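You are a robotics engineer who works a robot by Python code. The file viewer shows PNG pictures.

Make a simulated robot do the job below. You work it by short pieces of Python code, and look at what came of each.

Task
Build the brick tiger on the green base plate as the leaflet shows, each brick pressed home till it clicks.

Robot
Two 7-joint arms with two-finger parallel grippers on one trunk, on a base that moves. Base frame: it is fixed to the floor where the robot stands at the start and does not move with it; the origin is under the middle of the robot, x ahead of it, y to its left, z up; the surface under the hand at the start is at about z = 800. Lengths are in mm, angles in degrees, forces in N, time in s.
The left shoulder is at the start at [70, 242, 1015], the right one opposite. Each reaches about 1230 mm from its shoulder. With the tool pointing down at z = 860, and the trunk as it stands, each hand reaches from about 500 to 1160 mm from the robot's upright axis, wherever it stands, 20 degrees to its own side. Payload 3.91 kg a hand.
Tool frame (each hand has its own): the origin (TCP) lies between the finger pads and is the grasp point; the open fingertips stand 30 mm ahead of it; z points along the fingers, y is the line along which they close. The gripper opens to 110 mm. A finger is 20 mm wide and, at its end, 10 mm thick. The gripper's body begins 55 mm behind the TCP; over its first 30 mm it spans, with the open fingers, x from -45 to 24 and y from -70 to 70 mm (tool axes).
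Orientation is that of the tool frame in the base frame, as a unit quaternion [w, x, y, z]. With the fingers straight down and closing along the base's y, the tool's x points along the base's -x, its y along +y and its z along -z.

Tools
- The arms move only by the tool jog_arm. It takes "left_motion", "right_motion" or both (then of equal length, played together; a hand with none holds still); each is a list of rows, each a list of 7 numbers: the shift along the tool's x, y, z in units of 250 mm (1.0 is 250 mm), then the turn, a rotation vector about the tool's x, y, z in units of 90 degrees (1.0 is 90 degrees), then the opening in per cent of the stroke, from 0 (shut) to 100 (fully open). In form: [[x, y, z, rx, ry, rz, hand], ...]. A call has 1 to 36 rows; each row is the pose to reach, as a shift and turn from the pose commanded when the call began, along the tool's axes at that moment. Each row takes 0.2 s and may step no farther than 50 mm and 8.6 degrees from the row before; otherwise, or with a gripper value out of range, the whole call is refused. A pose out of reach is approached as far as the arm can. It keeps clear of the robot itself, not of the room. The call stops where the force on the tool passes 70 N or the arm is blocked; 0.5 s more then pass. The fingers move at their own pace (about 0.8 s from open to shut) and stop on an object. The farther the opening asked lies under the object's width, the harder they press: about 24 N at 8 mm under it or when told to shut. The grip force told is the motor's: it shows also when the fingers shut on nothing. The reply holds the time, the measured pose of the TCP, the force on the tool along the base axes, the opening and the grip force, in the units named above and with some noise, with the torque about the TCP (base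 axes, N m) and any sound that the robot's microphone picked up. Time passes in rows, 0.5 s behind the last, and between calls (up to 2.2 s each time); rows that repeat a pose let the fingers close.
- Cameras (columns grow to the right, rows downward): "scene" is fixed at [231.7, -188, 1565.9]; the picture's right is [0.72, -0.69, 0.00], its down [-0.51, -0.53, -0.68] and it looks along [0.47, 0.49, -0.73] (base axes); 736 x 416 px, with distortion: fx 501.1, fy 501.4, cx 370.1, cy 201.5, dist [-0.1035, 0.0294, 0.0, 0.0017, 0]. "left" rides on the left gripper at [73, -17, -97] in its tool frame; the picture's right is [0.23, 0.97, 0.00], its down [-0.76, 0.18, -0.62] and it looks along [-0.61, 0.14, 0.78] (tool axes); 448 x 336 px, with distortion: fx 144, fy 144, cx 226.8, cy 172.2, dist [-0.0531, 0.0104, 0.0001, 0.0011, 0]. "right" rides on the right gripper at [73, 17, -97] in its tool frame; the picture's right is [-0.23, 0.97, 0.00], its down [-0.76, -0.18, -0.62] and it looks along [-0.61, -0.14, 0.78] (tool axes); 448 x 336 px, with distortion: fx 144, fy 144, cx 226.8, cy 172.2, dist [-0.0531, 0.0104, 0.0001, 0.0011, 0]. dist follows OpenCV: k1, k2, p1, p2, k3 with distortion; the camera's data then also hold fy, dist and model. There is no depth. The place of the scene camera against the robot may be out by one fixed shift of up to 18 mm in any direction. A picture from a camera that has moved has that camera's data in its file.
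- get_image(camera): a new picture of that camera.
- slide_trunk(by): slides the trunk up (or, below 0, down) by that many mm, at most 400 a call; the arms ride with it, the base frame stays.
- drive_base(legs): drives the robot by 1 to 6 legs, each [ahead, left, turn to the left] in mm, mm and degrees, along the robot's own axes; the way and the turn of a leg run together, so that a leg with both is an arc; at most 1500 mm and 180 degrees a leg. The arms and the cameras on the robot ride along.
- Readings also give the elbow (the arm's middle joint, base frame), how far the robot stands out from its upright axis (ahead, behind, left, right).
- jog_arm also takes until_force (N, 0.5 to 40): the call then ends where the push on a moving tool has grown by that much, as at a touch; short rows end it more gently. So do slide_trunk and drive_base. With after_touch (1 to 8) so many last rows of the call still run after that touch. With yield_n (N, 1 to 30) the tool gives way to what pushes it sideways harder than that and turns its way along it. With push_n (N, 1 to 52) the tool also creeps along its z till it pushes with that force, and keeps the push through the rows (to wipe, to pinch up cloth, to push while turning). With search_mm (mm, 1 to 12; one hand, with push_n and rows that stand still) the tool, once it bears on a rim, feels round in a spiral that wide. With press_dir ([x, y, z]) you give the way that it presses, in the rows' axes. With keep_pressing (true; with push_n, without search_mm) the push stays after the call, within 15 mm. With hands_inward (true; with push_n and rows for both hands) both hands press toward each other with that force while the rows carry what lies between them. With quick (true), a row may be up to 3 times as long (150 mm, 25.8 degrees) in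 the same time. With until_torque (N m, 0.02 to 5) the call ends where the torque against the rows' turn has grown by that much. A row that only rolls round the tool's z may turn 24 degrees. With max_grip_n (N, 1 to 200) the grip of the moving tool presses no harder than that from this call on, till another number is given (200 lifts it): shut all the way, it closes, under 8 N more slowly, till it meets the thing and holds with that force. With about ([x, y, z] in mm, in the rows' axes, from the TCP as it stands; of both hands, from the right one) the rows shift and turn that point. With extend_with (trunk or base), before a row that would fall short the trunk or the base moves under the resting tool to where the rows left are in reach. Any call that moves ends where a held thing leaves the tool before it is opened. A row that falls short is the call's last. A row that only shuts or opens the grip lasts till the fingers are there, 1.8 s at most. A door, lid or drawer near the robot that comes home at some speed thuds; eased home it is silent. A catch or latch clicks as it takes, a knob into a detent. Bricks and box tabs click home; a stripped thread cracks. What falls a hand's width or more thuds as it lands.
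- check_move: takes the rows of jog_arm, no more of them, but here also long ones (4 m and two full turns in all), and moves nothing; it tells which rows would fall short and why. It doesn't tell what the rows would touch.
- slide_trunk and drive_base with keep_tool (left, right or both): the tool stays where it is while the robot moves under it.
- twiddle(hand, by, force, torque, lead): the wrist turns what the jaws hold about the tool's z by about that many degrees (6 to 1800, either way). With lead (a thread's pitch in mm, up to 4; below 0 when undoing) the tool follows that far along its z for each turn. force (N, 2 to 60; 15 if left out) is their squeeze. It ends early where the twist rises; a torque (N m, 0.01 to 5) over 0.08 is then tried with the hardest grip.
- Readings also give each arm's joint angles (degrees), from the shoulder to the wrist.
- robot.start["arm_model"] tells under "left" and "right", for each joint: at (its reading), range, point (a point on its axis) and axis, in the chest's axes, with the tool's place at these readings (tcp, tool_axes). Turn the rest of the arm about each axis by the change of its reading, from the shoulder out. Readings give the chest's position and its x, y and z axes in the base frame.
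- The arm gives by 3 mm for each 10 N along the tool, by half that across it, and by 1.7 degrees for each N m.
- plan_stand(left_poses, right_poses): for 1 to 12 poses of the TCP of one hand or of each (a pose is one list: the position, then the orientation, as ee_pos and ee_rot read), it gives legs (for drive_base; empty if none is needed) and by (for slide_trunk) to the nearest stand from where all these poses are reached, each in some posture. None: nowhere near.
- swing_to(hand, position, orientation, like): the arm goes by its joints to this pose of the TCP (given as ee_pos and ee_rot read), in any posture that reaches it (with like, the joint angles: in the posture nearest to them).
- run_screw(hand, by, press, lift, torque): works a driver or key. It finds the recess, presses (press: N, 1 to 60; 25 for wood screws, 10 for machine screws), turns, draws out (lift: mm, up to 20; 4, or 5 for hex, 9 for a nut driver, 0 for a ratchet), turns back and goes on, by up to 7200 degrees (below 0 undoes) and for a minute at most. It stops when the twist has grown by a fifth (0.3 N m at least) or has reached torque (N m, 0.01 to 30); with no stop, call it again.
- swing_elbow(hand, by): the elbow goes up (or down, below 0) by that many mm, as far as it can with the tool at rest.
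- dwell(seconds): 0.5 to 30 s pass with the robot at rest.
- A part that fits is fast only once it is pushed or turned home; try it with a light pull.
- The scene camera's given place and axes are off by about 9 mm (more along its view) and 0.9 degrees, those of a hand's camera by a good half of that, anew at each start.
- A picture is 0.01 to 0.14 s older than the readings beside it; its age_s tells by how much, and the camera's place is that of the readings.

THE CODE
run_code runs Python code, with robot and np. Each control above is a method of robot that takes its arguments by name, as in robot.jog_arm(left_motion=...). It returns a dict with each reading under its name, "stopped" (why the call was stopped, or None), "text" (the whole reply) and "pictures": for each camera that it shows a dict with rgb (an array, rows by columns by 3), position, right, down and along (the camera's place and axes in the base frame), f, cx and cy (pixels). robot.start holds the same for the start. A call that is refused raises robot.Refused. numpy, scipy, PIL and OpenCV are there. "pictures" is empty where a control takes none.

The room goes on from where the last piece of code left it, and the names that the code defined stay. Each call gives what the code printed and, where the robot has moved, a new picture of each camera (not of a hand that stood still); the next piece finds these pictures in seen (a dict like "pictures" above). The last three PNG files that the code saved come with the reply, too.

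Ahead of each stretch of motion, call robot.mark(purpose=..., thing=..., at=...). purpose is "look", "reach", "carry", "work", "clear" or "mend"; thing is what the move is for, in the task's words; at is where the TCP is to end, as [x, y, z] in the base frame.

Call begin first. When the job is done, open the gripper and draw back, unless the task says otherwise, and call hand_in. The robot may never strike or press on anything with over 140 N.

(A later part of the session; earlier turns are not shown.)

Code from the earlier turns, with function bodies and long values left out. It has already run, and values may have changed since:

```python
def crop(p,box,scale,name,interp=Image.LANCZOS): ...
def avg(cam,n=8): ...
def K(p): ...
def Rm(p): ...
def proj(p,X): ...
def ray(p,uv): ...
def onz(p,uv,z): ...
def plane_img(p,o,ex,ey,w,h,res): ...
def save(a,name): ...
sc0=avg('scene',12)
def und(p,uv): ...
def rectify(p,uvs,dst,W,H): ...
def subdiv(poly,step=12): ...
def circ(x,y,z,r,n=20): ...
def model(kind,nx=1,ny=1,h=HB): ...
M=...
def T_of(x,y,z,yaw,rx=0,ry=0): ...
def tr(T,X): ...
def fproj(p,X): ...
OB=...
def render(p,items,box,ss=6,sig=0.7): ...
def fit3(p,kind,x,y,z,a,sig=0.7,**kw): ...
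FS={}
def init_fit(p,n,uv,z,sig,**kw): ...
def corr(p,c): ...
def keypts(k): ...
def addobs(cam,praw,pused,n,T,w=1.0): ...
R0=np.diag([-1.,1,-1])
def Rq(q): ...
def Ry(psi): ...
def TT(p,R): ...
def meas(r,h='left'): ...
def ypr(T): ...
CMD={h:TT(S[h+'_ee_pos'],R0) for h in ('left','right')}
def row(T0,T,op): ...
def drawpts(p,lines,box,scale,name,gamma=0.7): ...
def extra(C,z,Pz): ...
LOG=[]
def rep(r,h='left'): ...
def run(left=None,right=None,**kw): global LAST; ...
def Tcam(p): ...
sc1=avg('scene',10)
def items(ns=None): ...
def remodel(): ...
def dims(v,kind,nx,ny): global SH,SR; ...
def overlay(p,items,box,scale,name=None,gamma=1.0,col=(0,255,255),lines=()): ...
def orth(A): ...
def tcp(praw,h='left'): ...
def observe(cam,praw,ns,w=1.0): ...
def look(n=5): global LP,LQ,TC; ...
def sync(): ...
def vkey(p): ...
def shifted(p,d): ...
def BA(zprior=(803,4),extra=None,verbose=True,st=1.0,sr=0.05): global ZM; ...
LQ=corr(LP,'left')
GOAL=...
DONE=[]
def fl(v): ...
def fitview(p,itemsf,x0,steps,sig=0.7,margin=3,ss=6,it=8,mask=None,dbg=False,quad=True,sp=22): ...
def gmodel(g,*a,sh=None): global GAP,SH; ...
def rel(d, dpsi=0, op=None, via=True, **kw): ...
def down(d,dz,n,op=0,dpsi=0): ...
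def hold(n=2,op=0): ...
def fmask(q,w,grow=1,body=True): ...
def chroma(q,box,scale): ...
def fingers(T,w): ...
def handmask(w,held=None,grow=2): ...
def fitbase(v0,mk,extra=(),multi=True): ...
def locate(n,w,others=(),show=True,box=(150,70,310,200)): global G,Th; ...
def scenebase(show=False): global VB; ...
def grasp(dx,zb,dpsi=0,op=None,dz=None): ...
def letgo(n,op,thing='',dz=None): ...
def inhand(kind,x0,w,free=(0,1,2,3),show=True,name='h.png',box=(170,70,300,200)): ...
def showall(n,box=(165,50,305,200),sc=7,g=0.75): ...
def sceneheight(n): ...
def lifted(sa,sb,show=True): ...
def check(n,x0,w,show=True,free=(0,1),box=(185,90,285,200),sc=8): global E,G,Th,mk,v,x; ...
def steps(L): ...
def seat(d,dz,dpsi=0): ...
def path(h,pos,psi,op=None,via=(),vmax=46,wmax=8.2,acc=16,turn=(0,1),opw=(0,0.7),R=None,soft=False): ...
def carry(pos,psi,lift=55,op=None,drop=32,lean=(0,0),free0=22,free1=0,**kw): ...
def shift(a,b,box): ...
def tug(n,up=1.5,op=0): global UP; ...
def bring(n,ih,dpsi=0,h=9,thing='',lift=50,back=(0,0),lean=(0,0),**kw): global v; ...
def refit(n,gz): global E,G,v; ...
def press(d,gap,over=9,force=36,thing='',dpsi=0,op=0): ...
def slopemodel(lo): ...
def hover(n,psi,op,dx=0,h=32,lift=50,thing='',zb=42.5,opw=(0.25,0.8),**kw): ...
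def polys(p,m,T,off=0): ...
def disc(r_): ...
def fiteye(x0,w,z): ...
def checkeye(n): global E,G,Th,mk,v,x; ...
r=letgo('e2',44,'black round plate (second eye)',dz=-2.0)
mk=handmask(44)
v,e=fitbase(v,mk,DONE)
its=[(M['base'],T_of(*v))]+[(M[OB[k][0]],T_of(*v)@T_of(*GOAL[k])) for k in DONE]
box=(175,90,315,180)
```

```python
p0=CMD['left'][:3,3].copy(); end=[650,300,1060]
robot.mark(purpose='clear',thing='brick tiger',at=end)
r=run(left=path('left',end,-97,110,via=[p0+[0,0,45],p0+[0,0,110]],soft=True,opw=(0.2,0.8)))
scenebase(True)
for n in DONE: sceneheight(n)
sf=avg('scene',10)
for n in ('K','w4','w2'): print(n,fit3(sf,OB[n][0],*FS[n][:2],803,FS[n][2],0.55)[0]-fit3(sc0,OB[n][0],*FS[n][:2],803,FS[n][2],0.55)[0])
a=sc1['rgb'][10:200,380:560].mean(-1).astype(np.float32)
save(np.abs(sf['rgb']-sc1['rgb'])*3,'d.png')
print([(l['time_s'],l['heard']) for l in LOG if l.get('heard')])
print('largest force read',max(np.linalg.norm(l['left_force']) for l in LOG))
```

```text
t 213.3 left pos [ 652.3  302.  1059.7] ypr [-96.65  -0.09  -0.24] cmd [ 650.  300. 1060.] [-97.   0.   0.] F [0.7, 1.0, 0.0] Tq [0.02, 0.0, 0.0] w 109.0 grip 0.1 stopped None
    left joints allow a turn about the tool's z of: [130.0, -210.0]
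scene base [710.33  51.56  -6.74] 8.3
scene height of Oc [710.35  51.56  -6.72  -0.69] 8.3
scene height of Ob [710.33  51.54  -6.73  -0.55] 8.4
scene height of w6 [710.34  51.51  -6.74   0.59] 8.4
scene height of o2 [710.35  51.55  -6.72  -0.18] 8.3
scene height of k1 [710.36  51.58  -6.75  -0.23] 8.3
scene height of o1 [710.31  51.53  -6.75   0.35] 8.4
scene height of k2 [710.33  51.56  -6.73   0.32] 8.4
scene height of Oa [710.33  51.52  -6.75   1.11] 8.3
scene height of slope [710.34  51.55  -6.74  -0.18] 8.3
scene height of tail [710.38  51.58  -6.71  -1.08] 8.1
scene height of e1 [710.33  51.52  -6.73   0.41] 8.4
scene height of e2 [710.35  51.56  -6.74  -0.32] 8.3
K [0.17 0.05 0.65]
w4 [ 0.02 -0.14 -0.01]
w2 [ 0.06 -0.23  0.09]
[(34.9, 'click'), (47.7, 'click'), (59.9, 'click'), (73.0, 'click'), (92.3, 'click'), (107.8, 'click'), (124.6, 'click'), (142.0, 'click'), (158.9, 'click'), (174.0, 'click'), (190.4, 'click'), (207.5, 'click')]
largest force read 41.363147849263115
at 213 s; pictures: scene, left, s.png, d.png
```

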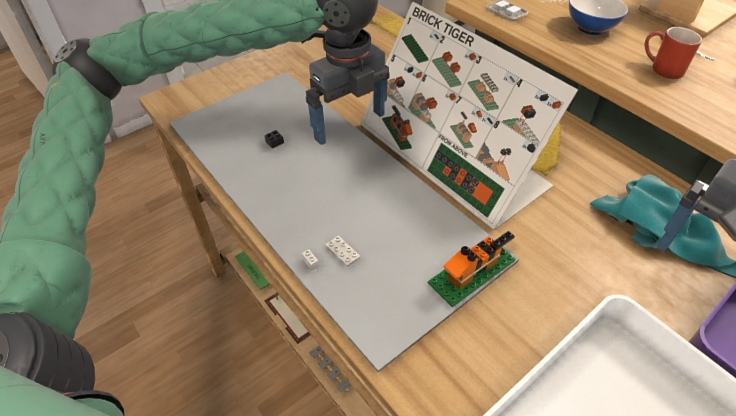

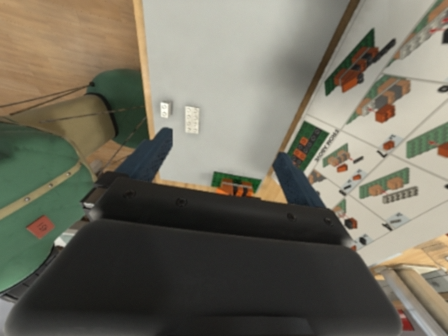

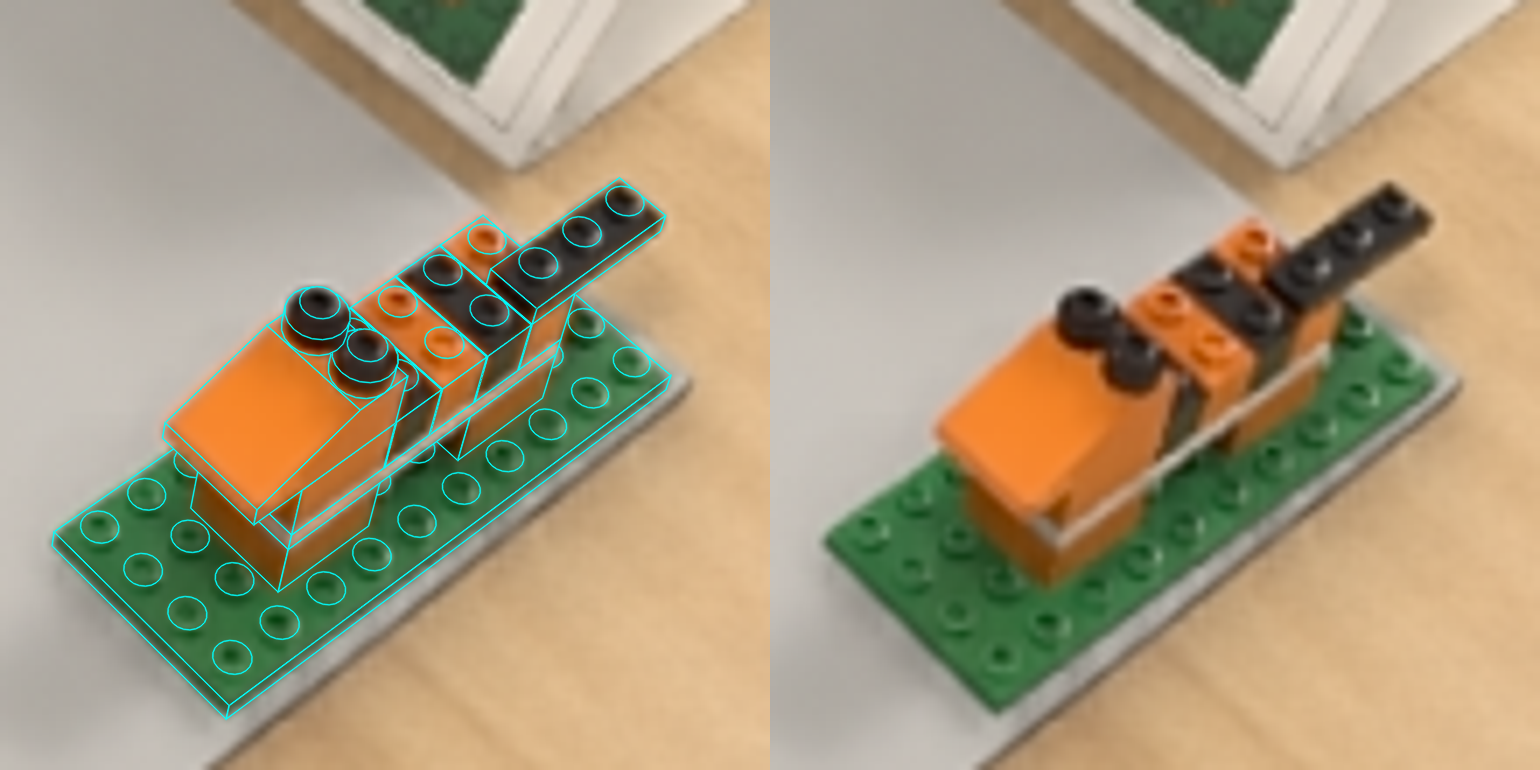

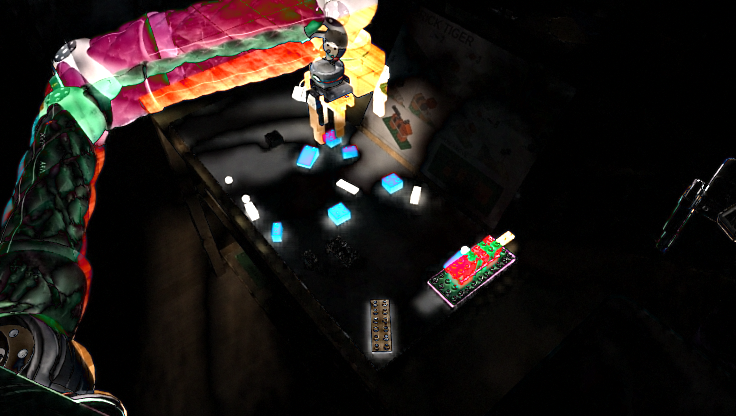

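Request:
hand_in()

```text
Handed in.
```

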